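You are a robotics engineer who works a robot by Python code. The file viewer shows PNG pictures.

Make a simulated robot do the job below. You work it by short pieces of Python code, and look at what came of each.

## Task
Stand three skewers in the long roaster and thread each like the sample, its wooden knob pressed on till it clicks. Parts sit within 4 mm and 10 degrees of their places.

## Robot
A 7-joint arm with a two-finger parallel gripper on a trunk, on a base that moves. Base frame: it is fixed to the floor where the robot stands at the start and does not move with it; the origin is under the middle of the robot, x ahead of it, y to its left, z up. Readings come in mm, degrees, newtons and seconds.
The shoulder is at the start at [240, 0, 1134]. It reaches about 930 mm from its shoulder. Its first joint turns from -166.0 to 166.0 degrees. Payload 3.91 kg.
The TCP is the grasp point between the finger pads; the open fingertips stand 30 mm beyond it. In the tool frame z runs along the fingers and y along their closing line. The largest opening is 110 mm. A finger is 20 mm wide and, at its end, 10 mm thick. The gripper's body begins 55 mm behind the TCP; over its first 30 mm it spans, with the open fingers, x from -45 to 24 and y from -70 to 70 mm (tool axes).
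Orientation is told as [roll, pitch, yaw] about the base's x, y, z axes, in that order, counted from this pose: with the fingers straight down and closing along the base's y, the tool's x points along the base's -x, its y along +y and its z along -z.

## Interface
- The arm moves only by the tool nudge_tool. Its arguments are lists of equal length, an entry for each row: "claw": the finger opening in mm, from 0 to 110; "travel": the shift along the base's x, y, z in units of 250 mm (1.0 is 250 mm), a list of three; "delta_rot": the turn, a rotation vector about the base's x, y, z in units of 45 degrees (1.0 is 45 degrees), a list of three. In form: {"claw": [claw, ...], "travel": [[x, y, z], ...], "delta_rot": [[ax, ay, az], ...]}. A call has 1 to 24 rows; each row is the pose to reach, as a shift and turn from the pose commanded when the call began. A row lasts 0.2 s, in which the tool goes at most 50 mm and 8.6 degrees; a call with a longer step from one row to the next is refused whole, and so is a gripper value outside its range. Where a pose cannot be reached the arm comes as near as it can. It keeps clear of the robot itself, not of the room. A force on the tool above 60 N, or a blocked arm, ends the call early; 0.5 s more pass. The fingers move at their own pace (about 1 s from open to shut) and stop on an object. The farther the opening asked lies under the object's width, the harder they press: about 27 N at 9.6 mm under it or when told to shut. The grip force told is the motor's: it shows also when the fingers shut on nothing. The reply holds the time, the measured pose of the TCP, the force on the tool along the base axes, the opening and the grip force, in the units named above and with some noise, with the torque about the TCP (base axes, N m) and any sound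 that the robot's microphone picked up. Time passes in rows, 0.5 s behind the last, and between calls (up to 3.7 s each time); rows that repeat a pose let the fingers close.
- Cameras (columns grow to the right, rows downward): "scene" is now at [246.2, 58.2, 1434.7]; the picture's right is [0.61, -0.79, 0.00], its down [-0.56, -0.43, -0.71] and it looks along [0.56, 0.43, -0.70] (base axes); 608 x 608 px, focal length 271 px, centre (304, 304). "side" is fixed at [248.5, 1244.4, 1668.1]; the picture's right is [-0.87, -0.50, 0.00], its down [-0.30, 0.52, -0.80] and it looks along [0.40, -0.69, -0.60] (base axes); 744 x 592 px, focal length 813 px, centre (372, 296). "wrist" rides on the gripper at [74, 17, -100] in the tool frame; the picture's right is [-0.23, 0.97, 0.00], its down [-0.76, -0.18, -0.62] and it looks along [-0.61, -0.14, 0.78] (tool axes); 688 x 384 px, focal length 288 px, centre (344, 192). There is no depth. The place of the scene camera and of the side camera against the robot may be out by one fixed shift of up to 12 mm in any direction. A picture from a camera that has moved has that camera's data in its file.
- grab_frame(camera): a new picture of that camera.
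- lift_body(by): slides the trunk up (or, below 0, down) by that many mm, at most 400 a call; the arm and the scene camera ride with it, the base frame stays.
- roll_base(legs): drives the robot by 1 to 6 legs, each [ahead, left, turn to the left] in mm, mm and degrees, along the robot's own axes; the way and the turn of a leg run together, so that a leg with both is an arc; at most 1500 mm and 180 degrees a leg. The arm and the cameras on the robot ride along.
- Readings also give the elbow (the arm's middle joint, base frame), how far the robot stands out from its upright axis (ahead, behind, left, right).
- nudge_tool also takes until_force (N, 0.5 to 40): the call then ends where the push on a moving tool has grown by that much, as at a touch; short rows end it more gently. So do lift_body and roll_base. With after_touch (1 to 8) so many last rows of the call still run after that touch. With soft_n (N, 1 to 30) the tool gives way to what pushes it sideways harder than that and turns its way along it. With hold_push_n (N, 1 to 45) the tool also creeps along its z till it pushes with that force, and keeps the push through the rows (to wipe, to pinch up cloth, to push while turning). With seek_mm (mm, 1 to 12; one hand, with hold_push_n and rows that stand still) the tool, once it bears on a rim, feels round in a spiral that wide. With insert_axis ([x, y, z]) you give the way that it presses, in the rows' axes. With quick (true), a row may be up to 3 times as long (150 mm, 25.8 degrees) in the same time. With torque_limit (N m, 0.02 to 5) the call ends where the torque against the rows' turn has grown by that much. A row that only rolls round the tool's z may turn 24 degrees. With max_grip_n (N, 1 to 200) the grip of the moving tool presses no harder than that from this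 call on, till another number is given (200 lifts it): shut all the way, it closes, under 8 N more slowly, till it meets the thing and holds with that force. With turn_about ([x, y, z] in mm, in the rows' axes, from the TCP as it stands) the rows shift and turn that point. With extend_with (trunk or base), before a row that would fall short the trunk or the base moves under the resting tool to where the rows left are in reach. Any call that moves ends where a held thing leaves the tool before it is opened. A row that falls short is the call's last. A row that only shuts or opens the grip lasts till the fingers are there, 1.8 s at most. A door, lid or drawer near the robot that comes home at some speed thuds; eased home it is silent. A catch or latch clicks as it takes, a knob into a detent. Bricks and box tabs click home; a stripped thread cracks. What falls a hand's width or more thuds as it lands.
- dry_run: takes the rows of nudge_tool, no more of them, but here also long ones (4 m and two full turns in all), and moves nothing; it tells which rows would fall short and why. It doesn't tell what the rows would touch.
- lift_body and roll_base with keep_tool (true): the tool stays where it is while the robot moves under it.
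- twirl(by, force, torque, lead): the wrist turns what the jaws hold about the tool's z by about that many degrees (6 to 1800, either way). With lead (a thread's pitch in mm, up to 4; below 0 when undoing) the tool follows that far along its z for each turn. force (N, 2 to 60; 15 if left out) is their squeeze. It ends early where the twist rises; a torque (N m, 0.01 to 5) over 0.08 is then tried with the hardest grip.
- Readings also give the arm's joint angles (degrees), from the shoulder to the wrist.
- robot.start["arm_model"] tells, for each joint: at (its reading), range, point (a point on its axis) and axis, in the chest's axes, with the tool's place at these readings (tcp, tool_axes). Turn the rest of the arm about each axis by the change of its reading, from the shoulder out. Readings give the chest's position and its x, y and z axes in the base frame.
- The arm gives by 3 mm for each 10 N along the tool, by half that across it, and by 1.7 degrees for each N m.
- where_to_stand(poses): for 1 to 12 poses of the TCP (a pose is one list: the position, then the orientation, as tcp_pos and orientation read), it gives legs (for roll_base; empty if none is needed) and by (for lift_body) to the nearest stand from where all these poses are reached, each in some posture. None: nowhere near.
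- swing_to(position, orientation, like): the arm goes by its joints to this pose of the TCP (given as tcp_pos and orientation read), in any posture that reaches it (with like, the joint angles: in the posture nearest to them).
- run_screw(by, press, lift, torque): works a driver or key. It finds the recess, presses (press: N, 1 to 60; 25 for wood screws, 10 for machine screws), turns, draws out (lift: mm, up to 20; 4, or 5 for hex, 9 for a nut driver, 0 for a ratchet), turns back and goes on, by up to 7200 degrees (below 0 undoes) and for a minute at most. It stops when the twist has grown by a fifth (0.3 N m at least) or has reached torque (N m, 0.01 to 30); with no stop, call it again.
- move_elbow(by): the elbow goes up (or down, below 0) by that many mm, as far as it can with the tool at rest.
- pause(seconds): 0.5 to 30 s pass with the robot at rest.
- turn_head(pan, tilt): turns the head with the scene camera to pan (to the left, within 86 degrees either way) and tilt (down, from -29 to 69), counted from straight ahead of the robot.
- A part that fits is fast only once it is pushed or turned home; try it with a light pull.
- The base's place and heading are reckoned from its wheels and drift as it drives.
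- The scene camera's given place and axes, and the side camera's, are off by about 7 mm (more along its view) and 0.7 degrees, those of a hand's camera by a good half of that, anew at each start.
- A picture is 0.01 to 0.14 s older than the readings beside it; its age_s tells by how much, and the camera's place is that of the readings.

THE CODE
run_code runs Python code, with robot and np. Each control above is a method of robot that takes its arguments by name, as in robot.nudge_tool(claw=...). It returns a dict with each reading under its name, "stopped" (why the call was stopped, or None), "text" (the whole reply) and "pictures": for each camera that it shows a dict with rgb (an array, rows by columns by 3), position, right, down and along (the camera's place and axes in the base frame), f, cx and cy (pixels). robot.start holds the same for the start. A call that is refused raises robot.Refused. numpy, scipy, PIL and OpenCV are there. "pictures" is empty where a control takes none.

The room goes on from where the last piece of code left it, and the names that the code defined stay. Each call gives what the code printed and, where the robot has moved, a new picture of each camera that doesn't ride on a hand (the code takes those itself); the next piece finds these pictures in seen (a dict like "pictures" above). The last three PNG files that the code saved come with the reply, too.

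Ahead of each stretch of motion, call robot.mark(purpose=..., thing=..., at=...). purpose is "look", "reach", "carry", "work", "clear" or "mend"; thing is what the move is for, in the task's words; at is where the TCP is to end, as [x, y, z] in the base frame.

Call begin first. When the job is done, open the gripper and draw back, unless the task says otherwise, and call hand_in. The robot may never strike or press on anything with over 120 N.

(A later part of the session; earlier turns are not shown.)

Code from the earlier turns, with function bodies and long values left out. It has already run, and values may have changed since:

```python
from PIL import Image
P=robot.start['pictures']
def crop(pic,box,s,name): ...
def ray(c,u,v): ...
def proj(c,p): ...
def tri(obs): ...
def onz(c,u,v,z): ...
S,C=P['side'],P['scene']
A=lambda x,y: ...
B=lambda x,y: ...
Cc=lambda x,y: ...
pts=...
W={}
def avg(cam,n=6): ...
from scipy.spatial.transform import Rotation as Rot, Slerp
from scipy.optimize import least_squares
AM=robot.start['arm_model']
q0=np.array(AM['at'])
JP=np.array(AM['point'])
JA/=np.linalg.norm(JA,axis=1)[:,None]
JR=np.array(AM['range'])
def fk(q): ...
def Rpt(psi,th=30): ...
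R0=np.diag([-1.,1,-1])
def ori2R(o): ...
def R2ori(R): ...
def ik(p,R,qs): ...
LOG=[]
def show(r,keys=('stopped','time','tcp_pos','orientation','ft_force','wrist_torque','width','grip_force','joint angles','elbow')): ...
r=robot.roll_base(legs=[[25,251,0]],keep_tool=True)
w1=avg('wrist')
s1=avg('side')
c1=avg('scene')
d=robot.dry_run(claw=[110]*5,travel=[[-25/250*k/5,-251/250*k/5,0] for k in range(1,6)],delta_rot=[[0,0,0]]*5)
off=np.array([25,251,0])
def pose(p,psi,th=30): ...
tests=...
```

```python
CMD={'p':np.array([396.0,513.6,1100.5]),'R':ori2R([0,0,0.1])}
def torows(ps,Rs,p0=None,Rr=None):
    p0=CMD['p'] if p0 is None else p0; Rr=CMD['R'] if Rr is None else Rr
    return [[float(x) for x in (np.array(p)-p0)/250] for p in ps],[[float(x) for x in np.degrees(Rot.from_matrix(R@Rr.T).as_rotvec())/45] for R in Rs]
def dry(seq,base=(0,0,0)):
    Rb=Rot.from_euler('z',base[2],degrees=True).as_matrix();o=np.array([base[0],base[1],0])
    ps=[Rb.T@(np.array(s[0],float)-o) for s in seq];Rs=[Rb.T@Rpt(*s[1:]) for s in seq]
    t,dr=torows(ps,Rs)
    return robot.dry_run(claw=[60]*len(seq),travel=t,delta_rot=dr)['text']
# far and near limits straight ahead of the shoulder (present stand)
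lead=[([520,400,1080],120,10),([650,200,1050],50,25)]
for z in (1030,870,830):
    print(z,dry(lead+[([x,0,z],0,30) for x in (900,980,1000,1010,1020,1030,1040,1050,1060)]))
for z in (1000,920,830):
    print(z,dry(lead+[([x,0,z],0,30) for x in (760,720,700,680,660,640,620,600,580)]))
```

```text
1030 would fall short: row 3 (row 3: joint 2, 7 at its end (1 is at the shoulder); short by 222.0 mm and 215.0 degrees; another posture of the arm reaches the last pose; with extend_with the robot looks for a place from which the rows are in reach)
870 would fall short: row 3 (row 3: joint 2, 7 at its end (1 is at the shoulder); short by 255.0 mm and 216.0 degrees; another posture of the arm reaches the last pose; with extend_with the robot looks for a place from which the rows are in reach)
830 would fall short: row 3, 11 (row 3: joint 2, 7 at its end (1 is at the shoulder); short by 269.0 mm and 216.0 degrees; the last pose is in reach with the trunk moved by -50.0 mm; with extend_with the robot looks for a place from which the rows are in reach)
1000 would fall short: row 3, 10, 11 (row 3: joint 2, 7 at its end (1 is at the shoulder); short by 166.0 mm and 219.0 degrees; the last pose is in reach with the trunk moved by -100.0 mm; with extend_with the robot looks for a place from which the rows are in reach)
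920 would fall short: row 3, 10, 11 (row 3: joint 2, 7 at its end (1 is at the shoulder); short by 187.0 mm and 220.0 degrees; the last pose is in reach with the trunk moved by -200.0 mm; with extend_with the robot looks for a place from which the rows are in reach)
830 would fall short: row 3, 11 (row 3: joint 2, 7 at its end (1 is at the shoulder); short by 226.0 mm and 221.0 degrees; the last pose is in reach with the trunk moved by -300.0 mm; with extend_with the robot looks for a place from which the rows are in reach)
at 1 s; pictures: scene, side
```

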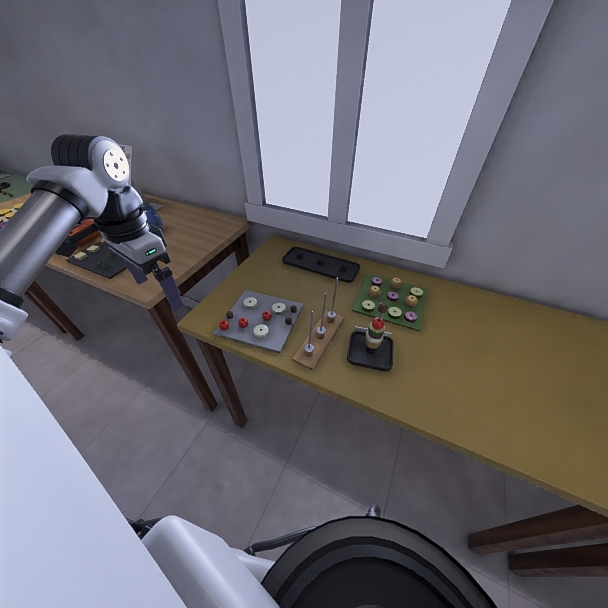

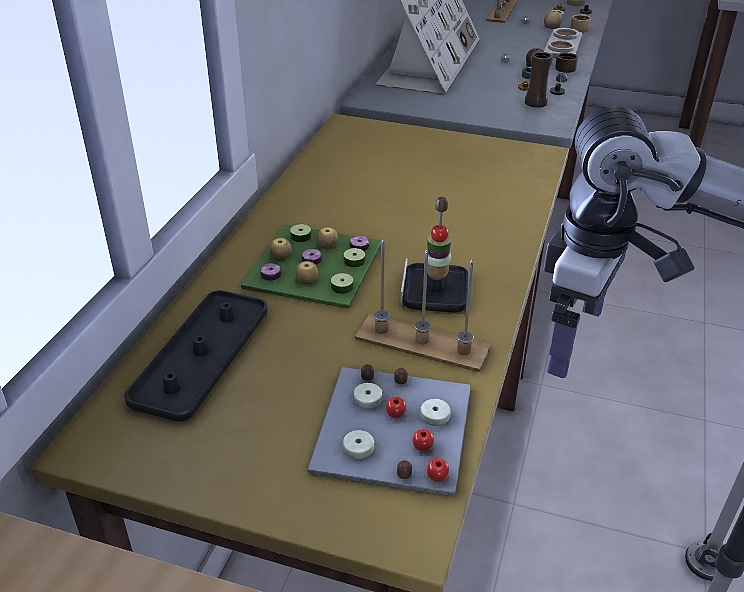

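```python
def torows(ps,Rs,p0=None,Rr=None):
    p0=CMD['p'] if p0 is None else p0; Rr=CMD['R'] if Rr is None else Rr
    out=[];prev=np.zeros(3)
    for R in Rs:
        v=Rot.from_matrix(R@Rr.T).as_rotvec();n=np.linalg.norm(v)
        if n>1e-6:
            v2=v-2*np.pi*v/n
            if np.linalg.norm(v2-prev)<np.linalg.norm(v-prev): v=v2
        out.append([float(x) for x in np.degrees(v)/45]);prev=v
    return [[float(x) for x in (np.array(p)-p0)/250] for p in ps],out
up=lambda k,z:np.r_[W[k][:2],z]
def tests_for(base):
    b=np.array([base[0],base[1],0]);Rb=Rot.from_euler('z',base[2],degrees=True).as_matrix()
    lead=[(b+Rb@[500,430,1090],130+base[2],10),(b+Rb@[600,250,1060],70+base[2],25)]
    seqs={
    'rack55':[(up('tip3',1030),50),(up('tip3',930),50),(up('tip3',980),50),(up('s1',960),15),(up('s3',930),15),(up('s3',1030),15),(up('s3',860),15)],
    'rack15':[(up('tip3',1030),15),(up('tip3',930),15),(up('tip2',930),15),(up('tip1',930),15)],
    'green':[(up('s1',1030),15),(up('zA',950),-20),(up('zA',830),-20),(up('oA',830),-35),(up('pB',830),-10)],
    'grey':[(up('s3',1030),15),(up('wB',950),30),(up('wB',830),30),(up('tB',830),30),(up('tC',830),30),(up('tC',950),30),(up('kC',830),30)],
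    'grey70':[(up('s3',1030),15),(up('wB',950),70),(up('wB',830),70),(up('tB',830),70),(up('tC',830),70),(up('tC',950),70),(up('kC',830),70)],
    }
    print('BASE',base)
    for k,s in seqs.items(): print('  ',k,dry(lead+s,base)[:230])
for base in [(25,251,0),(45,170,20),(60,120,25),(50,130,20)]:
    tests_for(base)
```

```text
BASE (25, 251, 0)
   rack55 every row is in reach
   rack15 would fall short: row 3, 4 (row 3: joint 4 at its end (1 is at the shoulder); short by 27.0 mm and 8.0 degrees; another posture of the arm reaches the last pose; with extend_with the robot looks for a place from which the rows are
   green every row is in reach
   grey would fall short: row 7, 8, 9 (row 7: the arm would meet the robot's body; short by 17.0 mm and 0.0 degrees; another posture of the arm reaches the last pose; with extend_with the robot looks for a place from which the rows are in
   grey70 every row is in reach
BASE (45, 170, 20)
   rack55 every row is in reach
   rack15 would fall short: row 3, 4, 5 (row 3: joint 4 at its end (1 is at the shoulder); short by 116.0 mm and 29.0 degrees; another posture of the arm reaches the last pose; with extend_with the robot looks for a place from which the row
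   green every row is in reach
   grey every row is in reach
   grey70 every row is in reach
BASE (60, 120, 25)
   rack55 would fall short: row 4 (row 4: joint 4 at its end (1 is at the shoulder); short by 38.0 mm and 0.0 degrees; another posture of the arm reaches the last pose; with extend_with the robot looks for a place from which the rows are in
   rack15 would fall short: row 3, 4, 5 (row 3: joint 4 at its end (1 is at the shoulder); short by 115.0 mm and 30.0 degrees; another posture of the arm reaches the last pose; with extend_with the robot looks for a place from which the row
   green every row is in reach
   grey every row is in reach
   grey70 every row is in reach
BASE (50, 130, 20)
   rack55 every row is in reach
   rack15 would fall short: row 3, 4 (row 3: joint 4 at its end (1 is at the shoulder); short by 71.0 mm and 20.0 degrees; another posture of the arm reaches the last pose; with extend_with the robot looks for a place from which the rows ar
   green every row is in reach
   grey every row is in reach
   grey70 every row is in reach
at 1 s; pictures: scene, side
```

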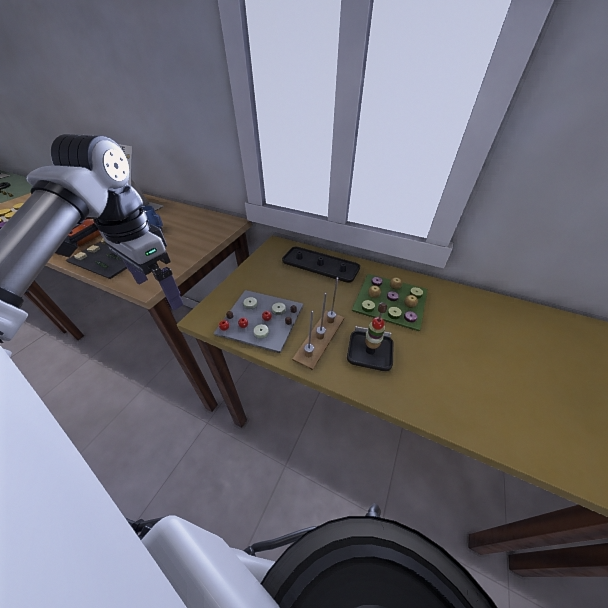

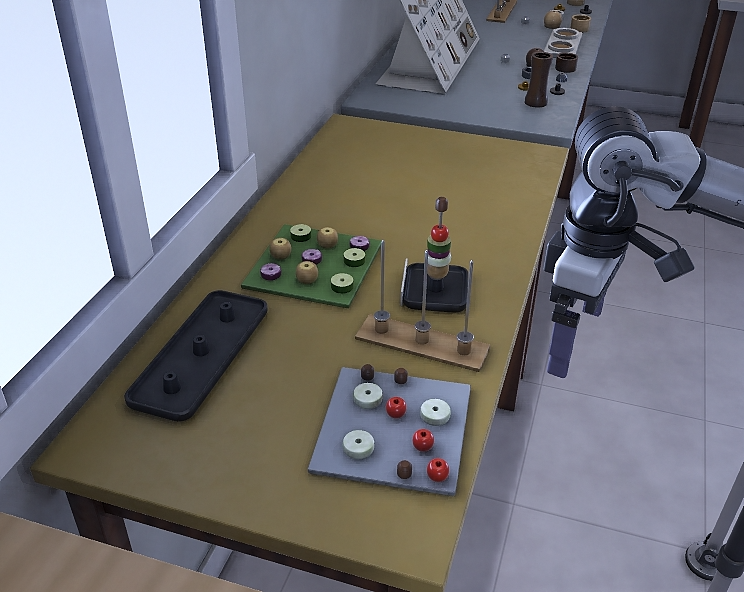

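```python
robot.mark(purpose='reach',thing='skewer',at=[292,790,1100])
r=robot.roll_base(legs=[[52,191,14]])
print(r['text'])
robot.mark(purpose='look',thing='skewers and roaster',at=r['tcp_pos'])
r=robot.turn_head(pan=0,tilt=48)
show(r)
w1=avg('wrist');s1=avg('side');c1=avg('scene')
for o in (w1,s1,c1): print(o['position'],o['right'],o['along'],o['_sd'])
crop(w1,(0,0,688,384),2,'a.png')
```

```text
time: 4.2
tcp_pos: [290.3, 787.8, 1101.2]
orientation: [0.0, -0.1, 13.8]
ft_force: [-0.7, -0.3, 0.3]
wrist_torque: [0.04, 0.05, 0.0]
width: 109.9
grip_force: 0.0
joint angles: [-115.1, 90.2, 65.1, 89.7, 89.8, 114.9, -154.7]
elbow: [58.9, 553.4, 1156.2]
trunk travel left (down, up): [-652.0, 30.0]
robot x, y, heading: [29.9, 197.9, 13.9]
stands out: [445.0, 340.0, 580.0, 340.0]
chest position: [164.3, 230.3, 1136.8]
chest axes: [[0.9705, 0.2409, 0.0], [-0.2409, 0.9705, 0.0006], [0.0002, -0.0006, 1.0]]
head pan, tilt: [37.4, 44.7]
stopped: None | time: 5.6 | tcp_pos: [289.6, 790.0, 1100.6] | orientation: [0.0, -0.1, 13.9] | ft_force: [0.4, -0.1, -0.2] | wrist_torque: [-0.02, 0.0, -0.01] | width: 109.9 | grip_force: 0.1 | joint angles: [-115.1, 90.2, 65.1, 89.7, 89.8, 114.9, -154.7] | elbow: [58.8, 555.9, 1156.5]
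[ 213.8  786.4 1200.9] [-1.470e-02  9.999e-01 -5.000e-04] [ 0.6245  0.0088 -0.781 ] [2.84217094e-14 0.00000000e+00 2.27373675e-13]
[ 248.5 1244.4 1668.1] [-0.8657 -0.5006  0.    ] [ 0.3999 -0.6917 -0.6013] [0.00000000e+00 2.27373675e-13 2.27373675e-13]
[ 282.7  260.5 1432.2] [ 0.2424 -0.9702  0.    ] [ 0.6492  0.1622 -0.7431] [0. 0. 0.]
at 6 s; pictures: scene, side, a.png
```

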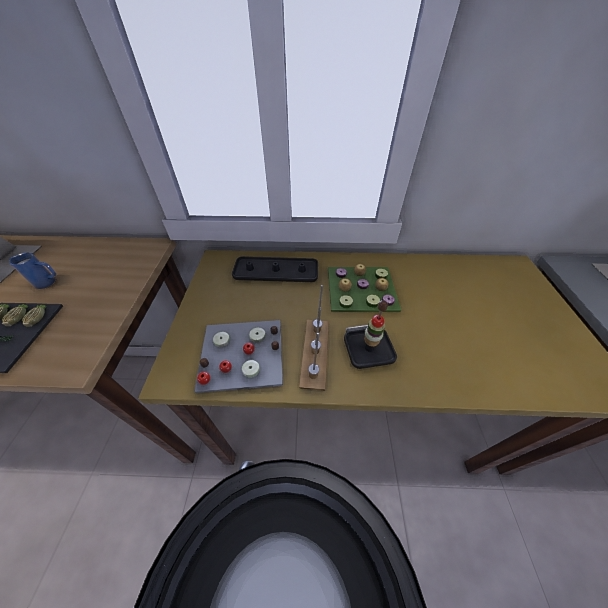

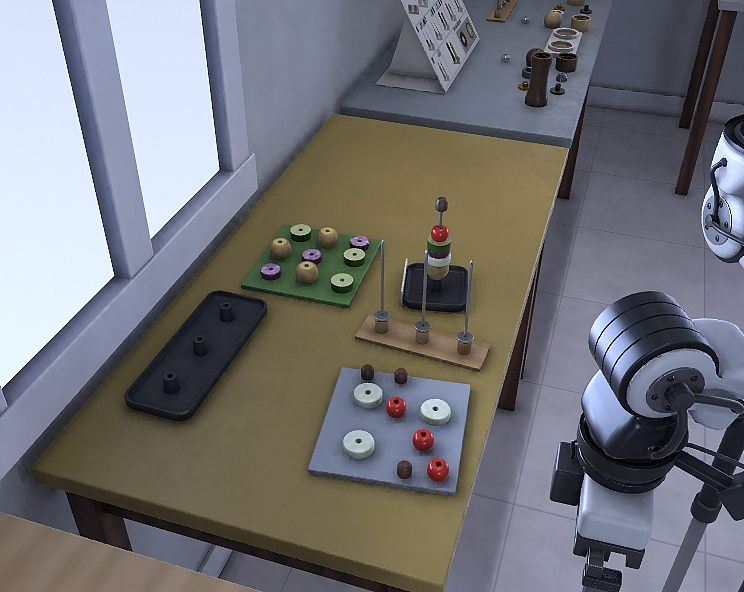

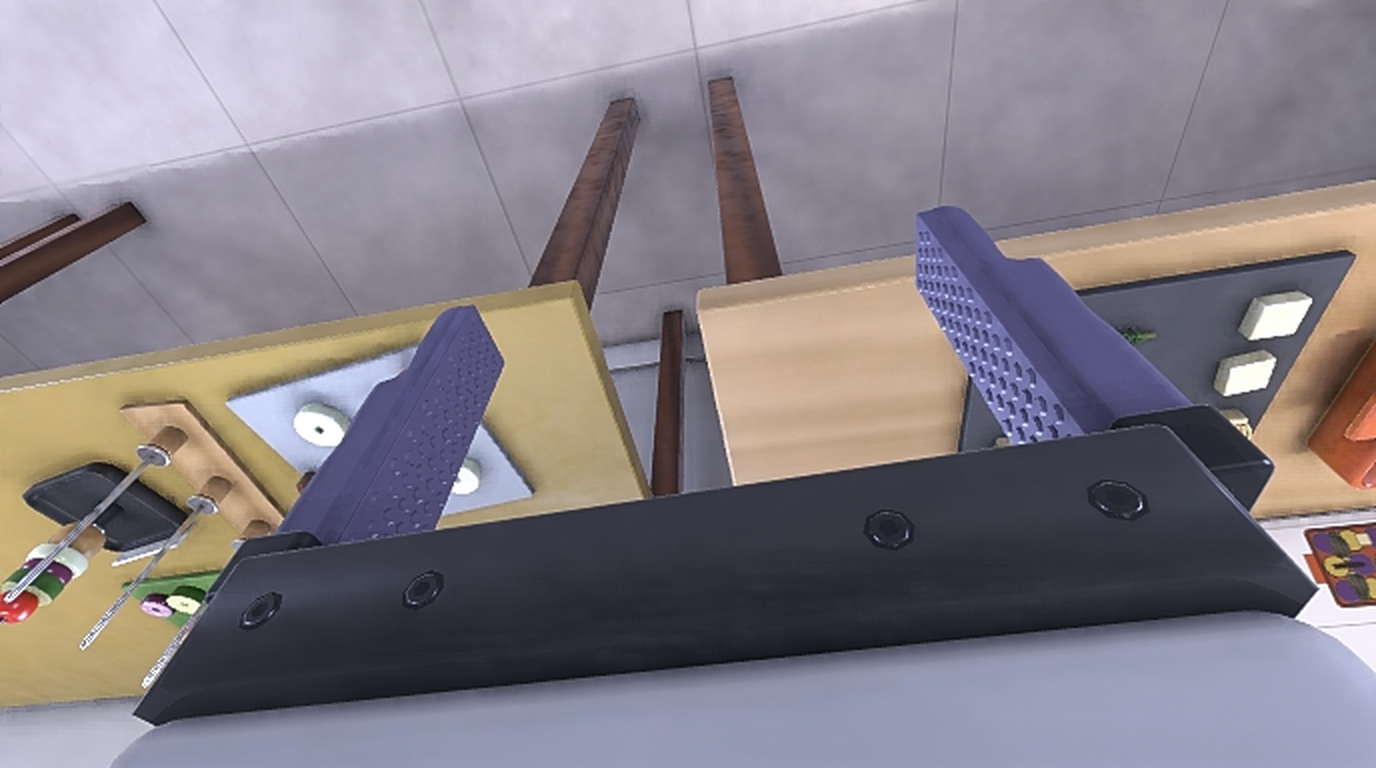

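```python
from scipy.interpolate import CubicSpline, PchipInterpolator
ST={'p':np.array([289.8,789.5,1100.7]),'psi':193.9,'th':0.0,'claw':110.0}
def sync():
    CMD['p']=ST['p'].copy();CMD['R']=Rpt(ST['psi'],ST['th'])
sync()
def wp(p,psi=None,th=None,claw=None): return dict(p=np.array(p,float),psi=psi,th=th,claw=claw)
def plan(wps,vmax=44,wmax=7.8,acc=16,vend=5,st=None):
    """smooth path through waypoints -> array of rows (x,y,z,psi,th,claw)"""
    st=st or ST
    K=[np.r_[st['p'],st['psi'],st['th'],st['claw']]]
    for w in wps:
        l=K[-1];K.append(np.r_[w['p'],l[3] if w['psi'] is None else w['psi'],l[4] if w['th'] is None else w['th'],l[5] if w['claw'] is None else w['claw']])
    K=np.array(K);k=vmax/wmax
    def dist(D): return np.maximum(np.linalg.norm(D[:,:3],axis=1),k*np.hypot(D[:,3],D[:,4]))
    s=np.r_[0,np.cumsum(np.maximum(dist(np.diff(K,axis=0)),1e-3))]
    f=PchipInterpolator(s,K);ss=np.linspace(0,s[-1],600);D=f(ss);L=np.r_[0,np.cumsum(dist(np.diff(D,axis=0))+1e-9)]
    v=np.minimum(vmax,np.minimum(np.sqrt(2*acc*L+8**2),np.sqrt(2*acc*0.7*(L[-1]-L)+vend**2)))
    T=np.r_[0,np.cumsum(np.diff(L)/((v[1:]+v[:-1])/2))];n=max(1,int(np.ceil(T[-1])))
    return f(np.interp(np.linspace(0,T[-1],n+1)[1:],T,ss))
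def send(rows,**kw):
    rows=np.atleast_2d(rows)
    t,dr=torows([x[:3] for x in rows],[Rpt(x[3],x[4]) for x in rows])
    r=robot.nudge_tool(claw=[float(np.clip(x[5],0,110)) for x in rows],travel=t,delta_rot=dr,**kw)
    e=rows[-1];ST.update(p=e[:3].copy(),psi=float(e[3]),th=float(e[4]),claw=float(e[5]));sync()
    LOG.append(dict(cmd=e.copy(),r={k:v for k,v in r.items() if k!='pictures'}))
    return r
def drows(rows):
    t,dr=torows([x[:3] for x in rows],[Rpt(x[3],x[4]) for x in rows])
    return robot.dry_run(claw=[float(x[5]) for x in rows],travel=t,delta_rot=dr)['text']
def go(wps,pl={},**kw):
    rows=plan(wps,**pl);assert len(rows)<=24,len(rows)
    d=drows(rows);assert d.startswith('every row'),d
    return send(rows,**kw)
VIEWS={}
def look(name,n=4,save=None):
    v=avg('wrist',n);v['cmd']=np.r_[ST['p'],ST['psi'],ST['th'],ST['claw']];v['r']=LOG[-1]['r'] if LOG else None;VIEWS[name]=v
    if v['r']:
        R=ori2R(v['r']['orientation']);Rc=Rpt(ST['psi'],ST['th'])
        print(name,'cam in read tool',(R.T@(v['position']-v['r']['tcp_pos'])).round(1),(R.T@v['along']).round(4),' in cmd tool',(Rc.T@(v['position']-ST['p'])).round(1),(Rc.T@v['along']).round(4),(Rc.T@v['right']).round(4))
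    if save: crop(v,(0,0,688,384),2,save)
    return v
VIEWS['v0']=w1;w1['r']=r;w1['cmd']=np.r_[ST['p'],ST['psi'],ST['th'],110]
print(dry([([560,530,1065],110,18),([607,330,1050],55,30),(up('tip3',930),55,30)]))
robot.mark(purpose='reach',thing='skewer',at=[560,530,1065])
r=go([wp([560,530,1065],110,18,110)])
show(r);print(r['pictures'].keys())
v=look('v1',save='a.png')
```

```text
every row is in reach
stopped: None | time: 8.9 | tcp_pos: [561.3, 528.6, 1064.3] | orientation: [-0.2, 18.1, -70.0] | ft_force: [0.2, 0.3, -0.5] | wrist_torque: [0.0, -0.02, 0.0] | width: 109.9 | grip_force: 0.0 | joint angles: [-85.0, 110.0, 80.2, 123.0, 80.7, 99.8, -134.5] | elbow: [243.9, 592.5, 1268.7]
  >> ["joints allow a turn about the tool's z of: [300.0, -30.0]"]
dict_keys([])
v1 cam in read tool [  72.4   15.  -101.7] [-0.6085 -0.141   0.781 ]  in cmd tool [  70.4   16.1 -101.6] [-0.6071 -0.1438  0.7815] [-0.228   0.9737  0.0021]
at 9 s; pictures: scene, side, a.png
```

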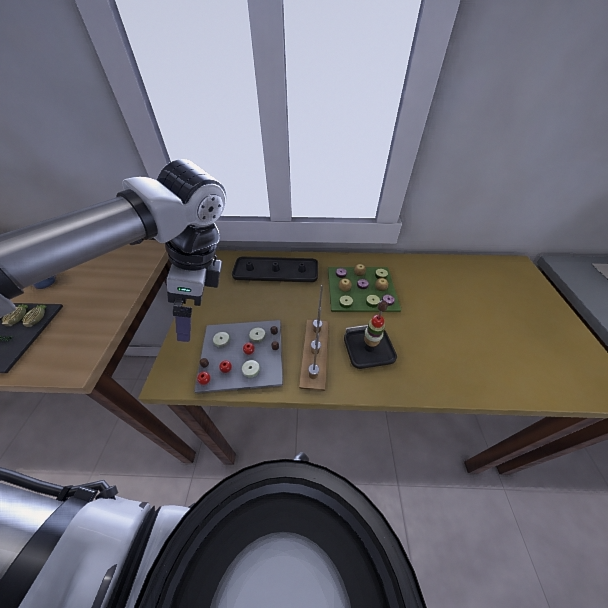

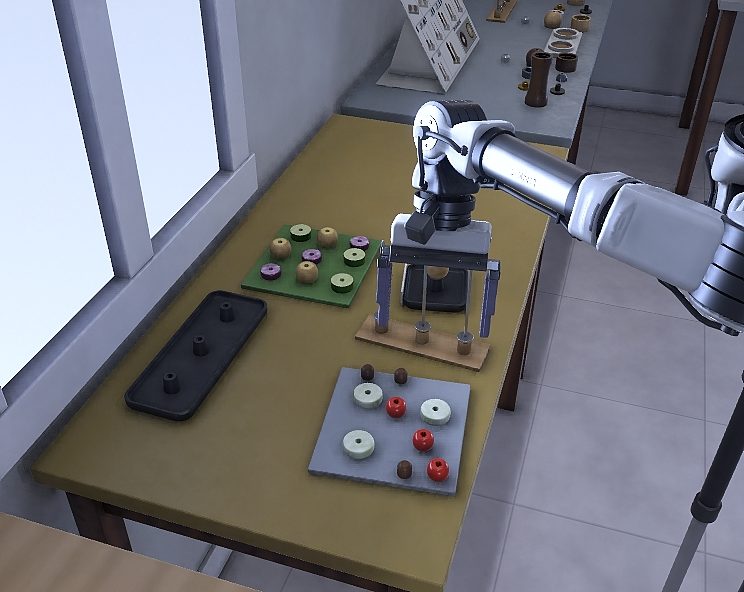

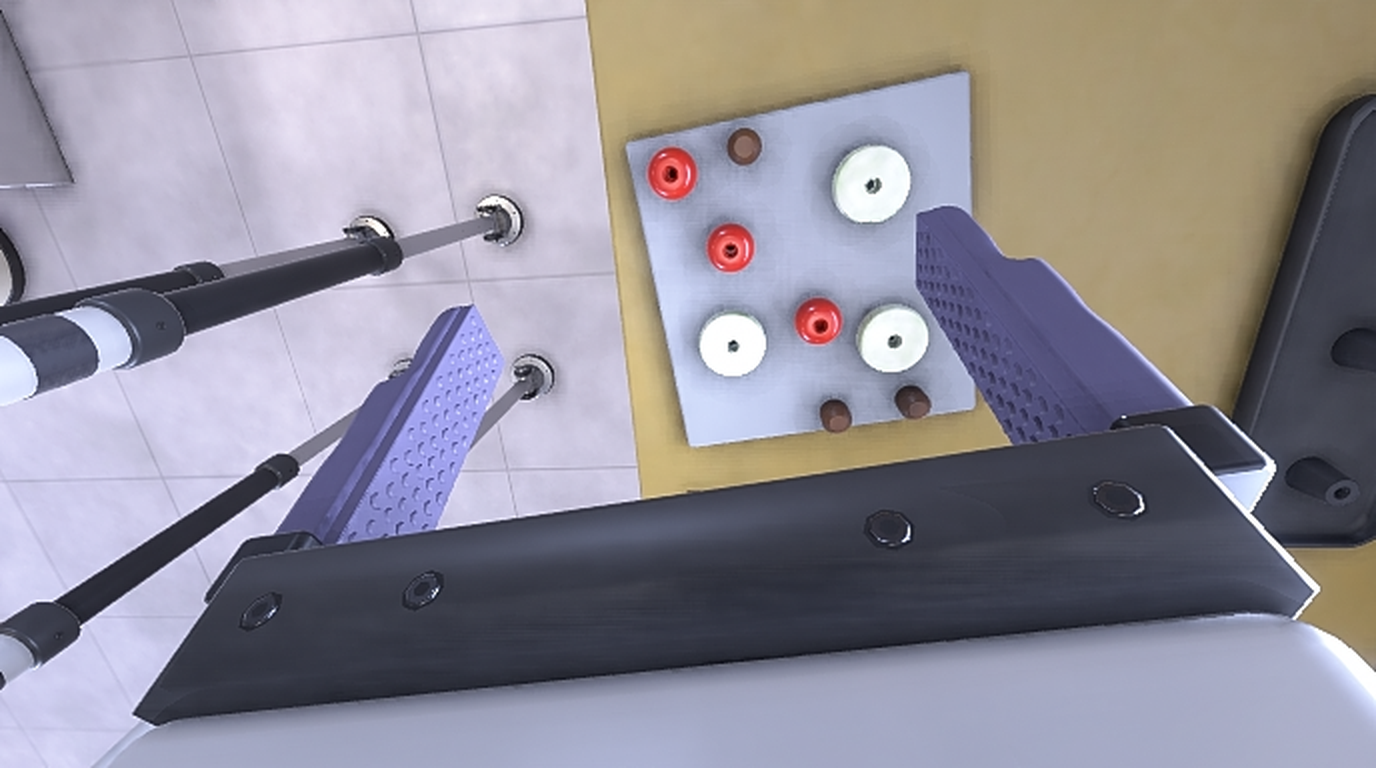

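```python
robot.mark(purpose='reach',thing='skewer',at=[600,300,1040])
r=go([wp([590,400,1055],78,27,80),wp([600,300,1040],55,30,44)])
show(r)
v=look('v2',save='a.png')
```

```text
stopped: None | time: 11.3 | tcp_pos: [601.6, 297.7, 1037.6] | orientation: [0.0, 30.0, -124.8] | ft_force: [-0.1, -0.1, -0.8] | wrist_torque: [-0.05, 0.03, 0.01] | width: 43.7 | grip_force: 0.1 | joint angles: [-53.3, 110.8, 80.3, 143.1, 92.3, 99.1, -131.2] | elbow: [422.6, 552.5, 1269.9]
  >> ["joints allow a turn about the tool's z of: [300.0, -40.0]"]
v2 cam in read tool [  73.2   17.8 -101.8] [-0.6084 -0.1411  0.7809]  in cmd tool [  71.3   20.4 -100.2] [-0.6088 -0.1406  0.7807] [-2.241e-01  9.745e-01  8.000e-04]
at 11 s; pictures: scene, side, a.png
```

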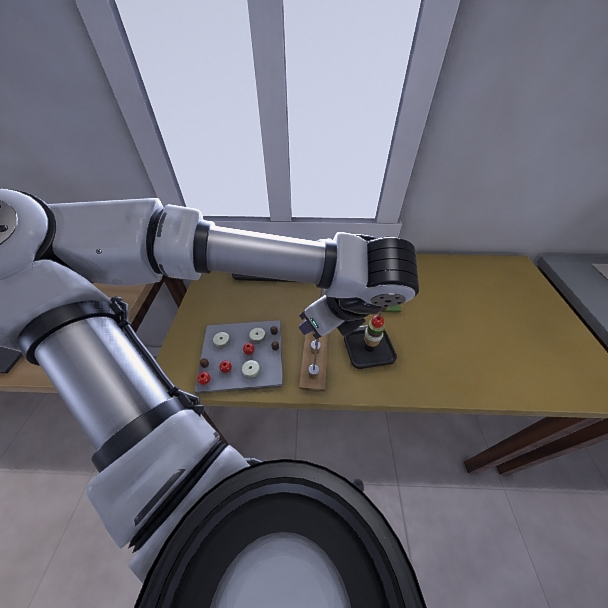

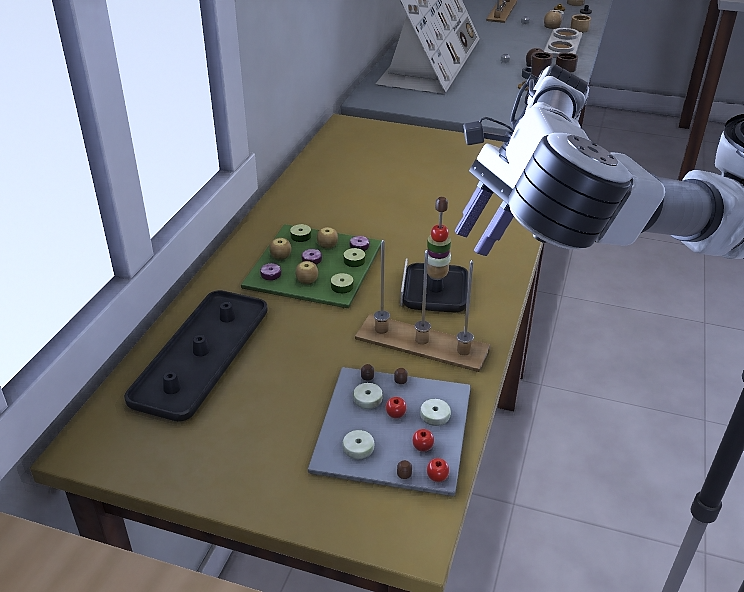

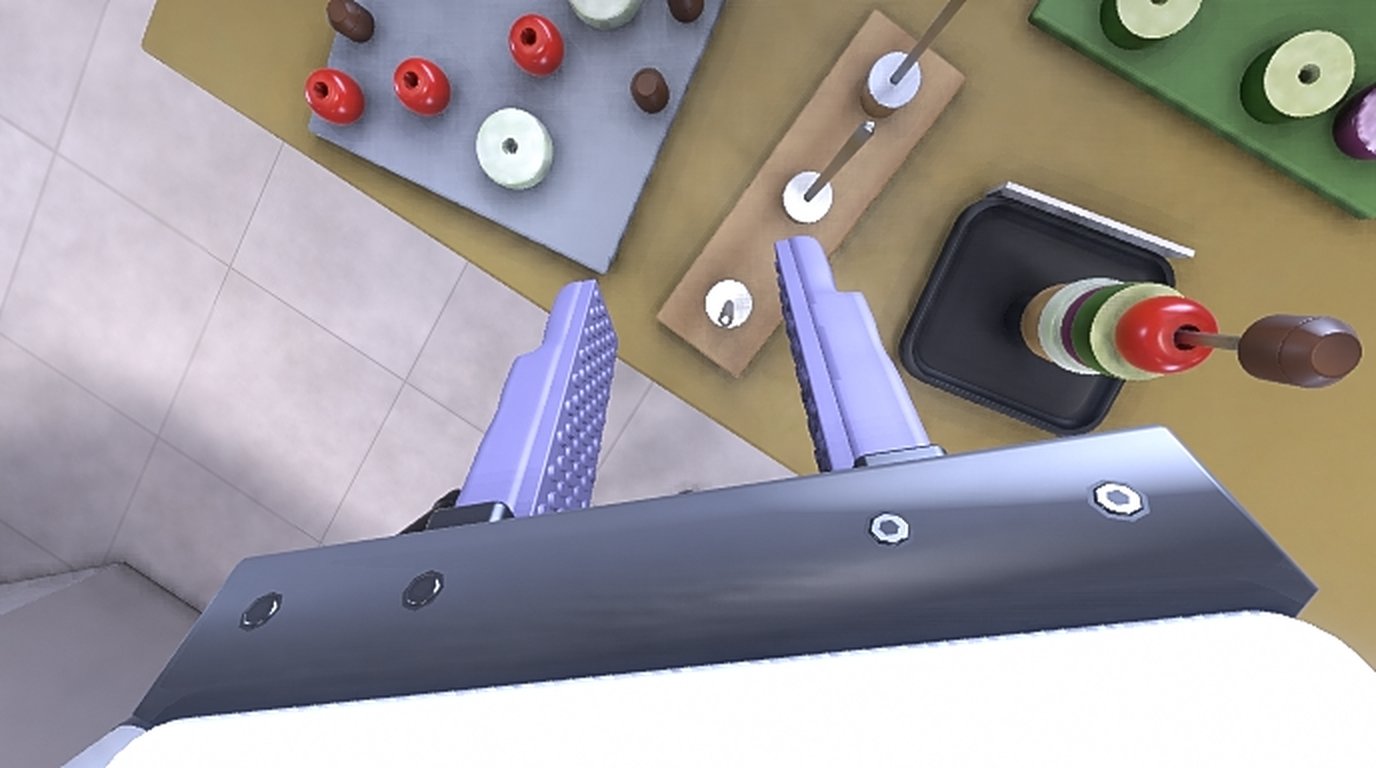

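```python
from PIL import ImageDraw
# nominal mount from the views
Rs=[];ts=[]
for k,v in VIEWS.items():
    R=ori2R(v['r']['orientation']);Rs.append(R.T@np.c_[v['right'],v['down'],v['along']]);ts.append(R.T@(v['position']-v['r']['tcp_pos']))
R=ori2R(robot.start['orientation']);v=P['wrist'];Rs.append(R.T@np.c_[v['right'],v['down'],v['along']]);ts.append(R.T@(v['position']-robot.start['tcp_pos']))
RM=Rot.from_matrix(Rs).mean().as_matrix();TM=np.mean(ts+[[74,17,-100]],0);print(RM.round(4),TM)
camT=dict(position=TM,right=RM[:,0],down=RM[:,1],along=RM[:,2],f=287.9,cx=344,cy=192)
def tiles(items,name,half=20,s=10,cols=4):
    """items: (rgb,(u,v),[marks]) ; pixel coords with (0,0) at the picture's corner"""
    n=len(items);rows=(n+cols-1)//cols;sz=2*half*s
    out=Image.new('RGB',(cols*sz,rows*sz))
    for i,it in enumerate(items):
        rgb,(u,v),marks=it[:3];u0,v0=int(round(u))-half,int(round(v))-half
        im=Image.fromarray(rgb).crop((u0,v0,u0+2*half,v0+2*half)).resize((sz,sz),Image.BICUBIC);d=ImageDraw.Draw(im)
        for m in marks:
            x,y=(m[0]-u0)*s,(m[1]-v0)*s
            d.ellipse((x-1.5,y-1.5,x+1.5,y+1.5),fill=(0,255,0) if len(m)<3 else m[2])
        d.text((3,3),f'{u0},{v0} '+(it[3] if len(it)>3 else ''),fill=(255,255,0))
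        out.paste(im,((i%cols)*sz,(i//cols)*sz))
    out.save(name)
its=[]
for k,w_ in (('v1',109.9),('v0',109.9),('v2',43.8)):
    for sy in (-1,1):
        m=[proj(camT,[sx*10,sy*w_/2,30]) for sx in (1,-1)];print(k,sy,np.round(m,1))
        its.append((VIEWS[k]['rgb'],np.mean(m,0),m,k))
tiles(its,'a.png',half=30,s=8,cols=3)
```

```text
[[-2.272e-01 -7.612e-01 -6.075e-01]
 [ 9.739e-01 -1.778e-01 -1.414e-01]
 [-4.000e-04 -6.237e-01  7.817e-01]] [  73.42660034   16.0624982  -100.70456984]
v1 -1 [[239.3 152.6]
 [255.2 182.5]]
v1 1 [[455.2 106.5]
 [454.9 143.3]]
v0 -1 [[239.3 152.6]
 [255.2 182.5]]
v0 1 [[455.2 106.5]
 [454.9 143.3]]
v2 -1 [[299.4 139.8]
 [311.1 171.5]]
v2 1 [[385.3 121.4]
 [390.6 155.9]]
at 11 s; pictures: a.png
```

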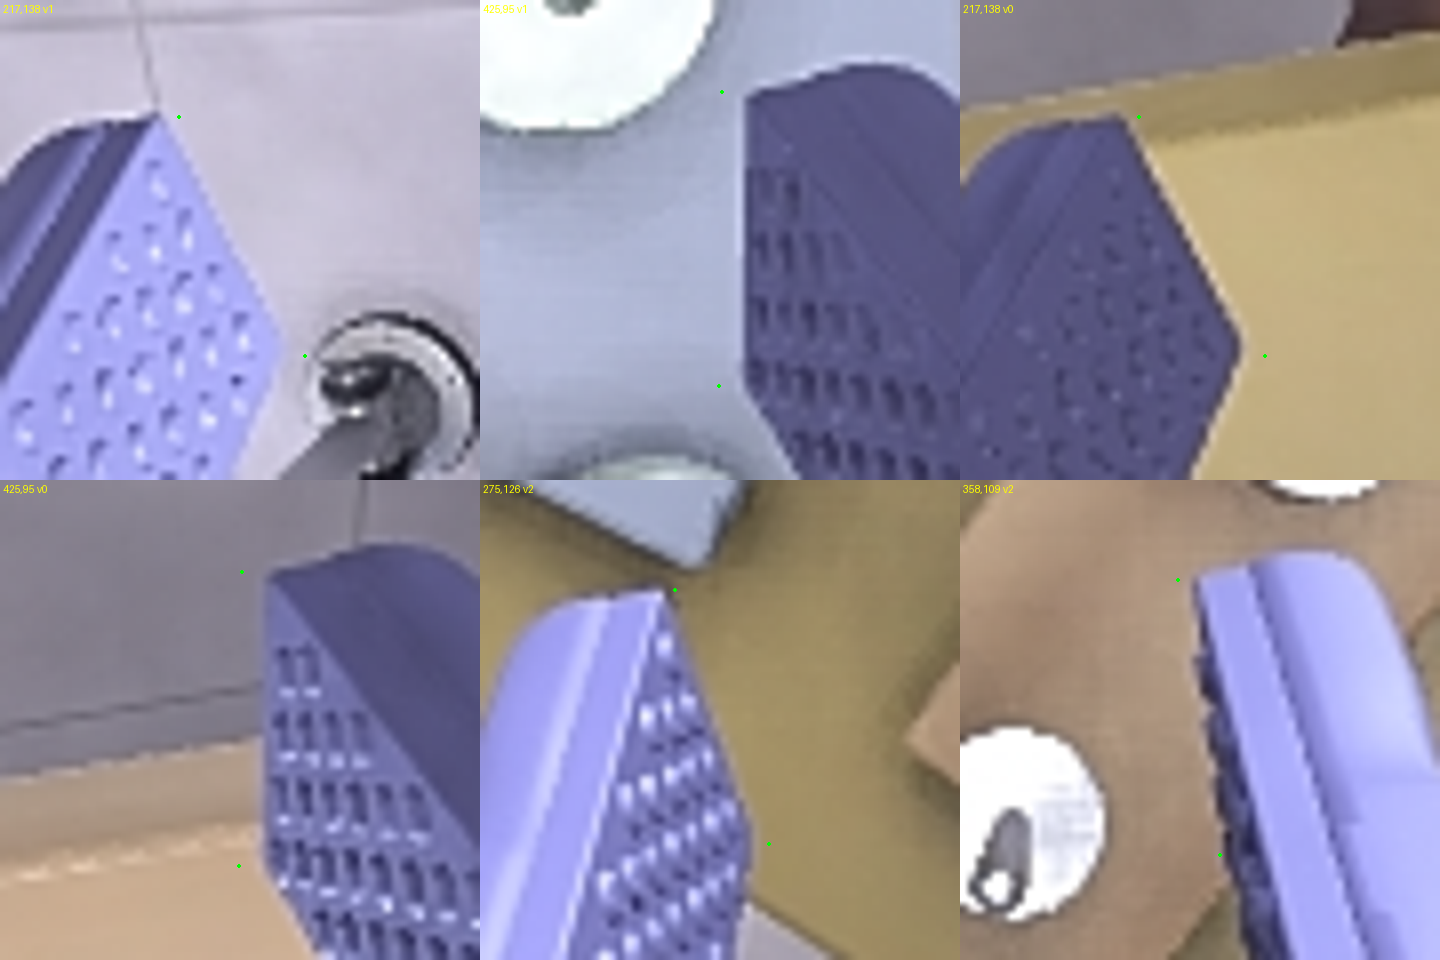

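```python
from scipy.ndimage import map_coordinates, gaussian_filter
def projN(c,Pn):
    q=np.asarray(Pn,float)-c['position'];z=q@c['along']
    return np.stack([c['cx']+c['f']*(q@c['right'])/z,c['cy']+c['f']*(q@c['down'])/z],-1)
def samp(c,uv):
    im=c['rgb'].astype(float)
    return np.stack([map_coordinates(im[...,k],[uv[...,1]-.5,uv[...,0]-.5],order=1,mode='nearest') for k in range(3)],-1)
def fitcirc(c,ctr,r,dr=3.0,ang=None,iters=2,fixr=False,chan=None,sign=0):
    """edge of a level circle at height ctr[2]; gives centre (3d on that plane), radius, rms, edge pixels"""
    ctr=np.array(ctr,float);a=np.radians(np.arange(0,360,5) if ang is None else ang)
    for it in range(iters):
        rr=np.linspace(r-dr,r+dr,41);D=np.stack([np.cos(a),np.sin(a),0*a],-1)
        Pn=ctr+D[:,None]*rr[None,:,None];uv=projN(c,Pn);I=samp(c,uv)
        if chan is not None: I=(I@np.array(chan,float))[...,None]
        mmpx=abs(np.linalg.norm(ctr-c['position'])/c['f']);sg=max(0.6,0.45*mmpx/(rr[1]-rr[0]))
        g=gaussian_filter(I,(0,sg,0),order=(0,1,0),mode='nearest')
        G=np.linalg.norm(g,axis=-1) if sign==0 else sign*g.mean(-1)
        j=G[:,1:-1].argmax(1)+1;ii=np.arange(len(a));y0,y1,y2=G[ii,j-1],G[ii,j],G[ii,j+1]
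        jj=j+np.clip(0.5*(y0-y2)/(y0-2*y1+y2-1e-9),-1,1);re=np.interp(jj,np.arange(41),rr)
        E=ctr+D*re[:,None];h,w_=c['rgb'].shape[:2];eu=projN(c,E);ok=(eu[:,0]>1)&(eu[:,0]<w_-1)&(eu[:,1]>1)&(eu[:,1]<h-1)&(y1>0.25*np.median(y1))
        f=lambda x:np.linalg.norm(E[ok,:2]-x[:2],axis=1)-(r if fixr else x[2])
        s=least_squares(f,np.r_[ctr[:2],r],loss='cauchy',f_scale=0.25*max(mmpx,.4))
        ctr[:2]=s.x[:2];r=r if fixr else s.x[2];dr=max(dr*0.6,min(dr,1.6*mmpx))
    return ctr,r,float(np.median(abs(s.fun))),eu[ok]
CAMS={'v0':VIEWS['v0'],'v1':VIEWS['v1'],'v2':VIEWS['v2'],'side':s1,'scene':c1}
H=lambda x,y:(x/2,y/2)
seed={'v1':{'wA':H(894,341),'wB':H(733,346),'wC':H(873,185),'tA':H(821,325),'tB':H(730,250),'tC':H(671,175),'gb1':H(968,71),'gb2':H(627,143),'gb3':H(691,446),'gb4':H(975,408),'s1':H(1342,493)},
'v2':{'wB':H(510,146),'tA':H(528,37),'tB':H(411,78),'tC':H(321,88),'col1':H(895,80),'col2':H(807,197),'col3':H(729,304),'tip3':H(725,319),'tip2':H(870,125),'zB':H(1309,74),'gb3':H(606,272),'gb2':H(309,128)},
'v0':{'wB':H(319,429),'col3':H(153,457),'col2':H(201,505),'gb3':H(227,402),'gb1':H(533,495),'tip2':H(82,647)},
'side':{k:v[0] for k,v in pts.items()}}
for k in ['wB','tA','tB','tC','gb2','gb3','col2','col3','tip2']:
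    ob=[(CAMS[n],*seed[n][k]) for n in ('v0','v1','v2') if k in seed[n]]
    p,e=tri(ob);print(k,p.round(1),np.round(e,1),(p-W[k]).round(1))
```

```text
wB [581.  457.6 818.1] [3.6 0.4 3.8] [ -1.6 -13.   -8.7]
tA [633.7 483.2 831.3] [1.6 1.6] [ -1.1 -11.7  -6.1]
tB [571.4 520.8 831.6] [2.3 2.3] [ -0.5 -10.8  -5.3]
tC [531.  558.1 832.8] [2.1 2.1] [  0.9 -10.8  -3.9]
gb2 [499.1 571.9 804.9] [1.9 1.9] [ 1.4 -7.5 -5.2]
gb3 [564.1 370.7 800.1] [2.5 1.  3.5] [ -2.9 -14.2 -12.5]
col2 [676.  310.1 829.1] [3.6 3.6] [ -4.1 -14.7 -11. ]
col3 [606.1 301.  829.2] [2.2 2.2] [ -2.9 -12.7  -9.5]
tip2 [680.  305.4 971.4] [3.3 3.3] [ -2.7 -16.   -9.9]
at 11 s; pictures: none, as the robot has not moved
```

```python
RAD={'w':22.5,'z':20.5,'o':18.5,'col':12}
def kind(k): return 'col' if k.startswith('col') else k[0]
OBS=[] # (view,point,u,v,sigma)
its=[]
for n,sd in seed.items():
    for k,uv in sd.items():
        c=CAMS[n];z=W[k][2]-(0 if n=='side' else 8)
        if kind(k) in RAD and k!='sampleknob':
            p=onz(c,*uv,z);ctr,rr,rms,e=fitcirc(c,p,RAD[kind(k)],dr=3.5);u=proj(c,ctr)
            print(n,k,np.round(uv,1),u.round(1),round(rr,1),round(rms,2))
            its.append((c['rgb'],u,list(e)+[(*u,(255,0,0))],n+k))
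tiles(its,'a.png',half=26,s=5,cols=6)
```

```text
v1 wA [447.  170.5] [447.3 170.6] 21.1 0.2
v1 wB [366.5 173. ] [366.3 173. ] 21.4 0.2
v1 wC [436.5  92.5] [436.4  92.7] 21.3 0.22
v2 wB [255.  73.] [255.4  73.5] 21.3 0.23
v2 col1 [447.5  40. ] [447.3  40. ] 13.1 0.15
v2 col2 [403.5  98.5] [404.   98.7] 13.1 0.1
v2 col3 [364.5 152. ] [364.4 152. ] 13.2 0.16
v2 zB [654.5  37. ] [654.6  37.2] 20.1 0.09
v0 wB [159.5 214.5] [159.4 214.8] 21.1 0.34
v0 col3 [ 76.5 228.5] [ 75.9 228.6] 11.4 0.38
v0 col2 [100.5 252.5] [100.6 252.5] 13.6 0.66
side col1 [382.  315.2] [381.9 315.7] 13.2 0.41
side col2 [422.8 325.5] [422.8 325.4] 11.9 0.28
side col3 [465.2 336.2] [465.2 336.3] 12.1 0.33
side zA [300.5 229.8] [300.6 229.8] 19.9 0.27
side zB [354.5 254.2] [354.5 254.3] 20.0 0.29
side zC [342.2 280. ] [342.1 279.9] 19.9 0.28
side oA [359.5 241. ] [359.7 241.1] 17.3 0.46
side oB [312.  254.2] [311.8 254.5] 17.3 0.5
side oC [271.  268.8] [270.4 269. ] 17.3 0.52
side wA [368.  392.2] [367.9 392.6] 21.1 0.24
side wB [435.4 408.8] [435.5 409. ] 21.0 0.2
side wC [358.2 440.8] [358.5 441.2] 21.1 0.17
at 11 s; pictures: a.png
```

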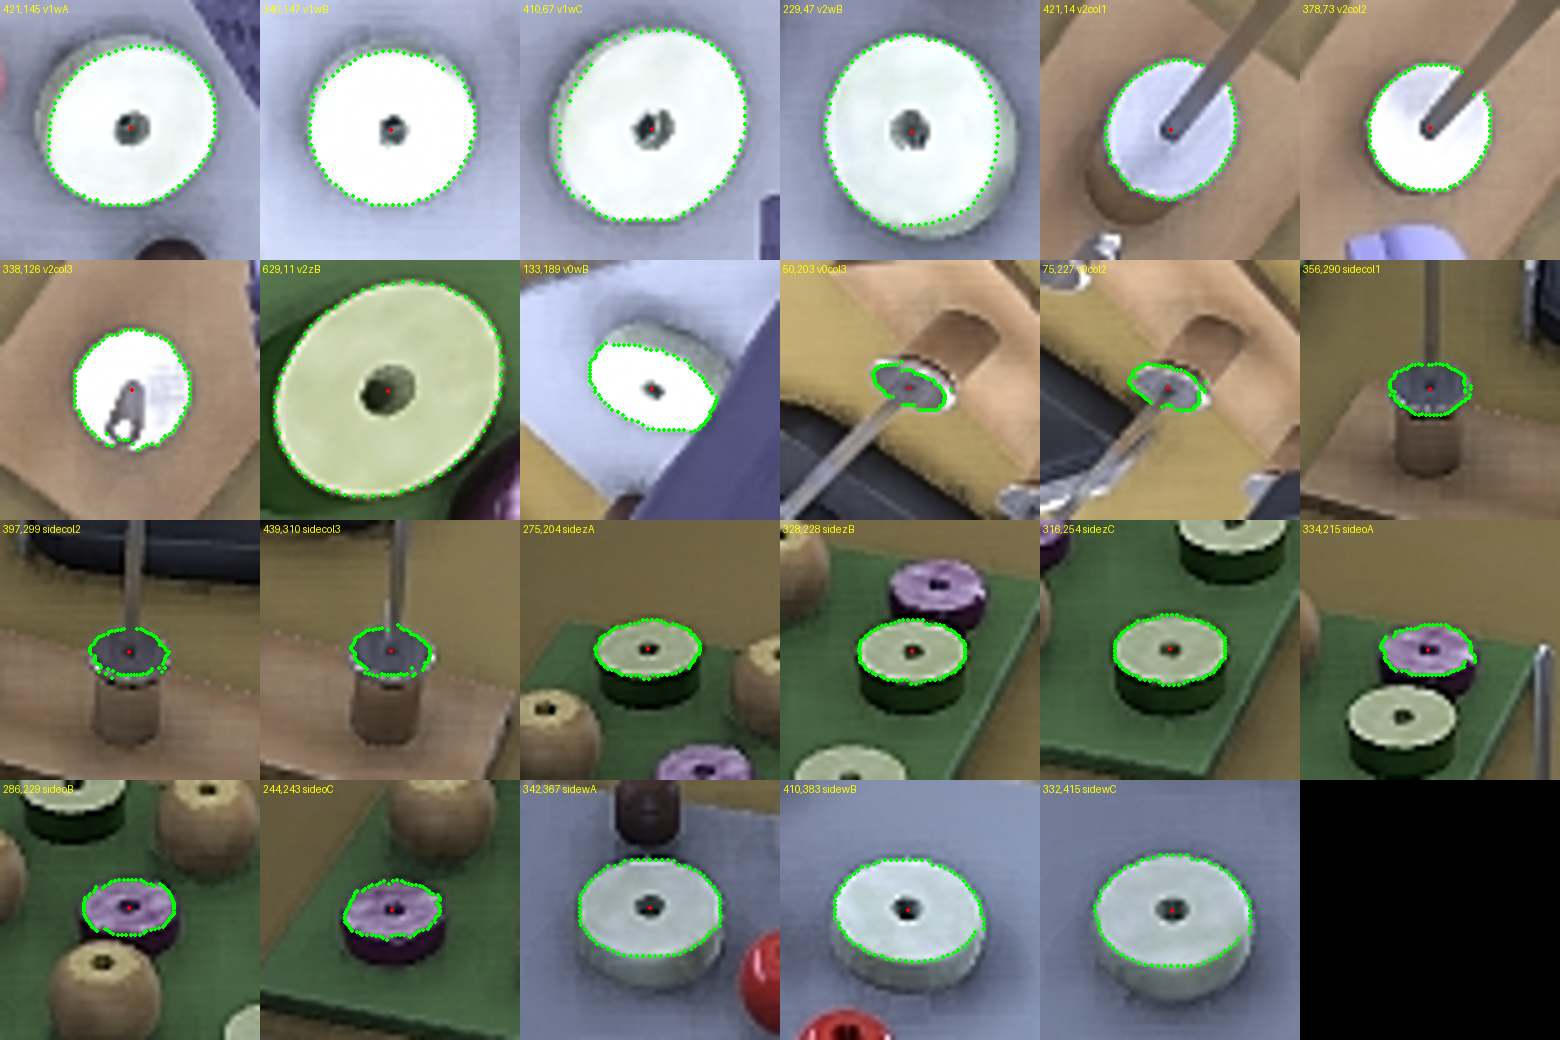

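```python
OBS=[]
for n,sd in seed.items():
    for k,uv in sd.items():
        if k=='sampleknob': continue
        c=CAMS[n];z=W[k][2]-(0 if n=='side' else 8);sg=0.5
        if kind(k) in ('w','z') or (kind(k)=='col' and n=='v2'):
            ctr,rr,rms,e=fitcirc(c,onz(c,*uv,z),RAD[kind(k)],dr=3.5);uv=proj(c,ctr);sg=0.25
        if k.startswith('gb') or k.startswith('tip'): sg=0.9
        OBS.append((n,k,uv[0],uv[1],sg))
FING=[((10,-1,109.9),(236.9,152.1)),((-10,-1,109.9),(252.4,181.1)),((10,1,109.9),(458.1,107.4)),((-10,1,109.9),(458.1,142.8)),((10,-1,43.8),(297.75,139.75)),((-10,-1,43.8),(309.0,170.8)),((10,1,43.8),(387.5,121.25))]
def grp(k):
    for g in ('col','tip','gb'):
        if k.startswith(g): return g
    return k[0]
def corr(c,x):
    R=np.c_[c['right'],c['down'],c['along']];U,_,Vt=np.linalg.svd(R);R=U@Vt
    R2=R@Rot.from_rotvec(np.radians(x[3:6])).as_matrix()
    o=dict(c);o.update(position=c['position']+R@x[:3],right=R2[:,0],down=R2[:,1],along=R2[:,2]);return o
CAL={'w':np.zeros(6),'s':np.zeros(6)}
PT={k:v.copy()-[0,10,8] for k,v in W.items()}
def ba(posesig=(0.3,0.03),usefing=True,verbose=True):
    names=sorted({o[1] for o in OBS});gs=sorted({grp(k) for k in names});vs=sorted({o[0] for o in OBS if not o[0].startswith('side')})
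    x0=np.r_[CAL['w'],CAL['s'],1.0,0,np.zeros(6*len(vs)),[np.mean([PT[k][2] for k in names if grp(k)==g]) for g in gs],np.concatenate([PT[k][:2] for k in names])]
    a=14;b=a+6*len(vs);c_=b+len(gs)
    def unpack(x): return {k:np.r_[x[c_+2*i:c_+2*i+2],x[b+gs.index(grp(k))]] for i,k in enumerate(names)}
    def f(x):
        Pp=unpack(x);cams={n:corr(corr(CAMS[n],x[a+6*i:a+6*i+6]),x[:6]) for i,n in enumerate(vs)};cams['side']=corr(s1,x[6:12])
        res=[(proj(cams['side' if n.startswith('side') else n],Pp[k])-[u,v])/sg for n,k,u,v,sg in OBS]
        ct=corr(camT,x[:6])
        res+=[(proj(ct,[fx*(1+x[13]/10),sy*(w_/2+x[12]),30])-uv)/(0.7 if usefing else 100) for (fx,sy,w_),uv in FING]
        res+=[x[:6]/[3,3,3,.4,.4,.4],x[6:12]/[15,15,15,1,1,1],[(x[12]-1)/1,x[13]/.5],x[a:b]/np.tile([posesig[0]]*3+[posesig[1]]*3,len(vs))]
        return np.concatenate(res)
    s=least_squares(f,x0,loss='soft_l1',f_scale=2);x=s.x;sd=np.sqrt(np.diag(np.linalg.inv(s.jac.T@s.jac)))
    CAL['w']=x[:6];CAL['s']=x[6:12];PT.update(unpack(x))
    print('cost',round(2*s.cost,1),'n',len(s.fun)-len(x),'wrist',x[:6].round(2),sd[:6].round(2),'side',x[6:12].round(2),'pad',x[12:14].round(2))
    print('z',{g:(round(x[b+i],1),round(sd[b+i],1)) for i,g in enumerate(gs)})
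    if verbose:
        for i,n in enumerate(vs): print(' ',n,x[a+6*i:a+6*i+6].round(2))
        r_=s.fun[:2*len(OBS)].reshape(-1,2)
        print(' big',[(o[0],o[1],(e*o[4]).round(1).tolist()) for o,e in zip(OBS,r_) if abs(e).max()>2])
        print(' fing',(s.fun[2*len(OBS):2*len(OBS)+2*len(FING)]*(0.7 if usefing else 100)).round(1))
    return s
# points seen only by the side camera have no height of their own yet
OBS=[o for o in OBS if grp(o[1]) not in 'opk']
ba(usefing=False);ba(posesig=(1,.15));s=ba()
for k in ('col1','col2','col3','tip1','tip2','tip3','s1','s2','s3'): print(k,PT[k].round(1))
```

```text
cost 18.7 n 65 wrist [ 2.05  1.14 -1.72 -0.38 -0.2  -0.26] [2.21 1.93 2.25 0.15 0.15 0.19] side [ 0.51  0.39 13.62 -0.03  0.67 -0.12] pad [ 1. -0.]
z {'col': (np.float64(837.0), np.float64(4.2)), 'gb': (np.float64(807.5), np.float64(4.3)), 's': (np.float64(833.7), np.float64(4.8)), 't': (np.float64(834.2), np.float64(4.1)), 'tip': (np.float64(978.1), np.float64(3.6)), 'w': (np.float64(823.2), np.float64(4.2)), 'z': (np.float64(825.5), np.float64(4.7))}
  v0 [-0.03  0.   -0.04  0.   -0.01 -0.  ]
  v1 [ 0.06 -0.01 -0.08  0.    0.01  0.  ]
  v2 [-0.01  0.02  0.1  -0.   -0.   -0.  ]
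 big []
 fing [-0.8 -3.2 -0.4 -2.5 -4.7 -4.4 -4.9 -3.1 -2.4 -3.3 -1.8 -2.9 -3.5 -3.6]
cost 20.1 n 65 wrist [ 0.45 -0.77  1.07 -0.31 -0.07 -0.5 ] [0.47 0.49 1.09 0.17 0.16 0.14] side [ 4.78  2.51 17.57 -0.06  0.45 -0.22] pad [ 0.88 -0.32]
z {'col': (np.float64(835.9), np.float64(2.0)), 'gb': (np.float64(806.3), np.float64(2.1)), 's': (np.float64(832.8), np.float64(3.1)), 't': (np.float64(832.8), np.float64(1.9)), 'tip': (np.float64(976.2), np.float64(1.9)), 'w': (np.float64(821.9), np.float64(1.9)), 'z': (np.float64(824.9), np.float64(2.8))}
  v0 [ 0.06 -0.02 -0.2   0.01 -0.03 -0.05]
  v1 [ 0.3   0.23 -0.42 -0.04  0.08  0.07]
  v2 [-0.09  0.05  0.59 -0.03 -0.05 -0.04]
 big []
 fing [ 0.2  0.1  0.2  0.1  0.3 -0.5 -0.5  0.1 -0.2  0.1 -0.1 -0.1  0.1  0.2]
cost 26.6 n 65 wrist [ 0.36 -0.88  0.38 -0.4  -0.04 -0.48] [0.32 0.37 1.04 0.13 0.09 0.12] side [ 5.48  4.81 16.97  0.06  0.41 -0.27] pad [ 1.06 -0.28]
z {'col': (np.float64(835.9), np.float64(1.4)), 'gb': (np.float64(806.3), np.float64(1.5)), 's': (np.float64(832.7), np.float64(2.6)), 't': (np.float64(832.8), np.float64(1.2)), 'tip': (np.float64(976.4), np.float64(1.6)), 'w': (np.float64(822.0), np.float64(1.2)), 'z': (np.float64(824.6), np.float64(2.4))}
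  v0 [-0.05 -0.09 -0.05  0.01 -0.01  0.  ]
  v1 [ 0.38  0.05 -0.1  -0.    0.03  0.01]
  v2 [-0.17  0.13  0.11 -0.01 -0.01 -0.01]
 big []
 fing [ 0.3  0.   0.3  0.1  0.2 -0.5 -0.7  0.  -0.4  0.1 -0.3 -0.1  0.2  0.1]
col1 [746.  321.5 835.9]
col2 [676.3 311.5 835.9]
col3 [606.7 301.9 835.9]
tip1 [749.5 317.2 976.4]
tip2 [680.1 307.4 976.4]
tip3 [609.9 297.8 976.4]
s1 [983.  425.3 832.7]
s2 [965.  515.2 832.7]
s3 [946.3 604.5 832.7]
at 11 s; pictures: none, as the robot has not moved
```

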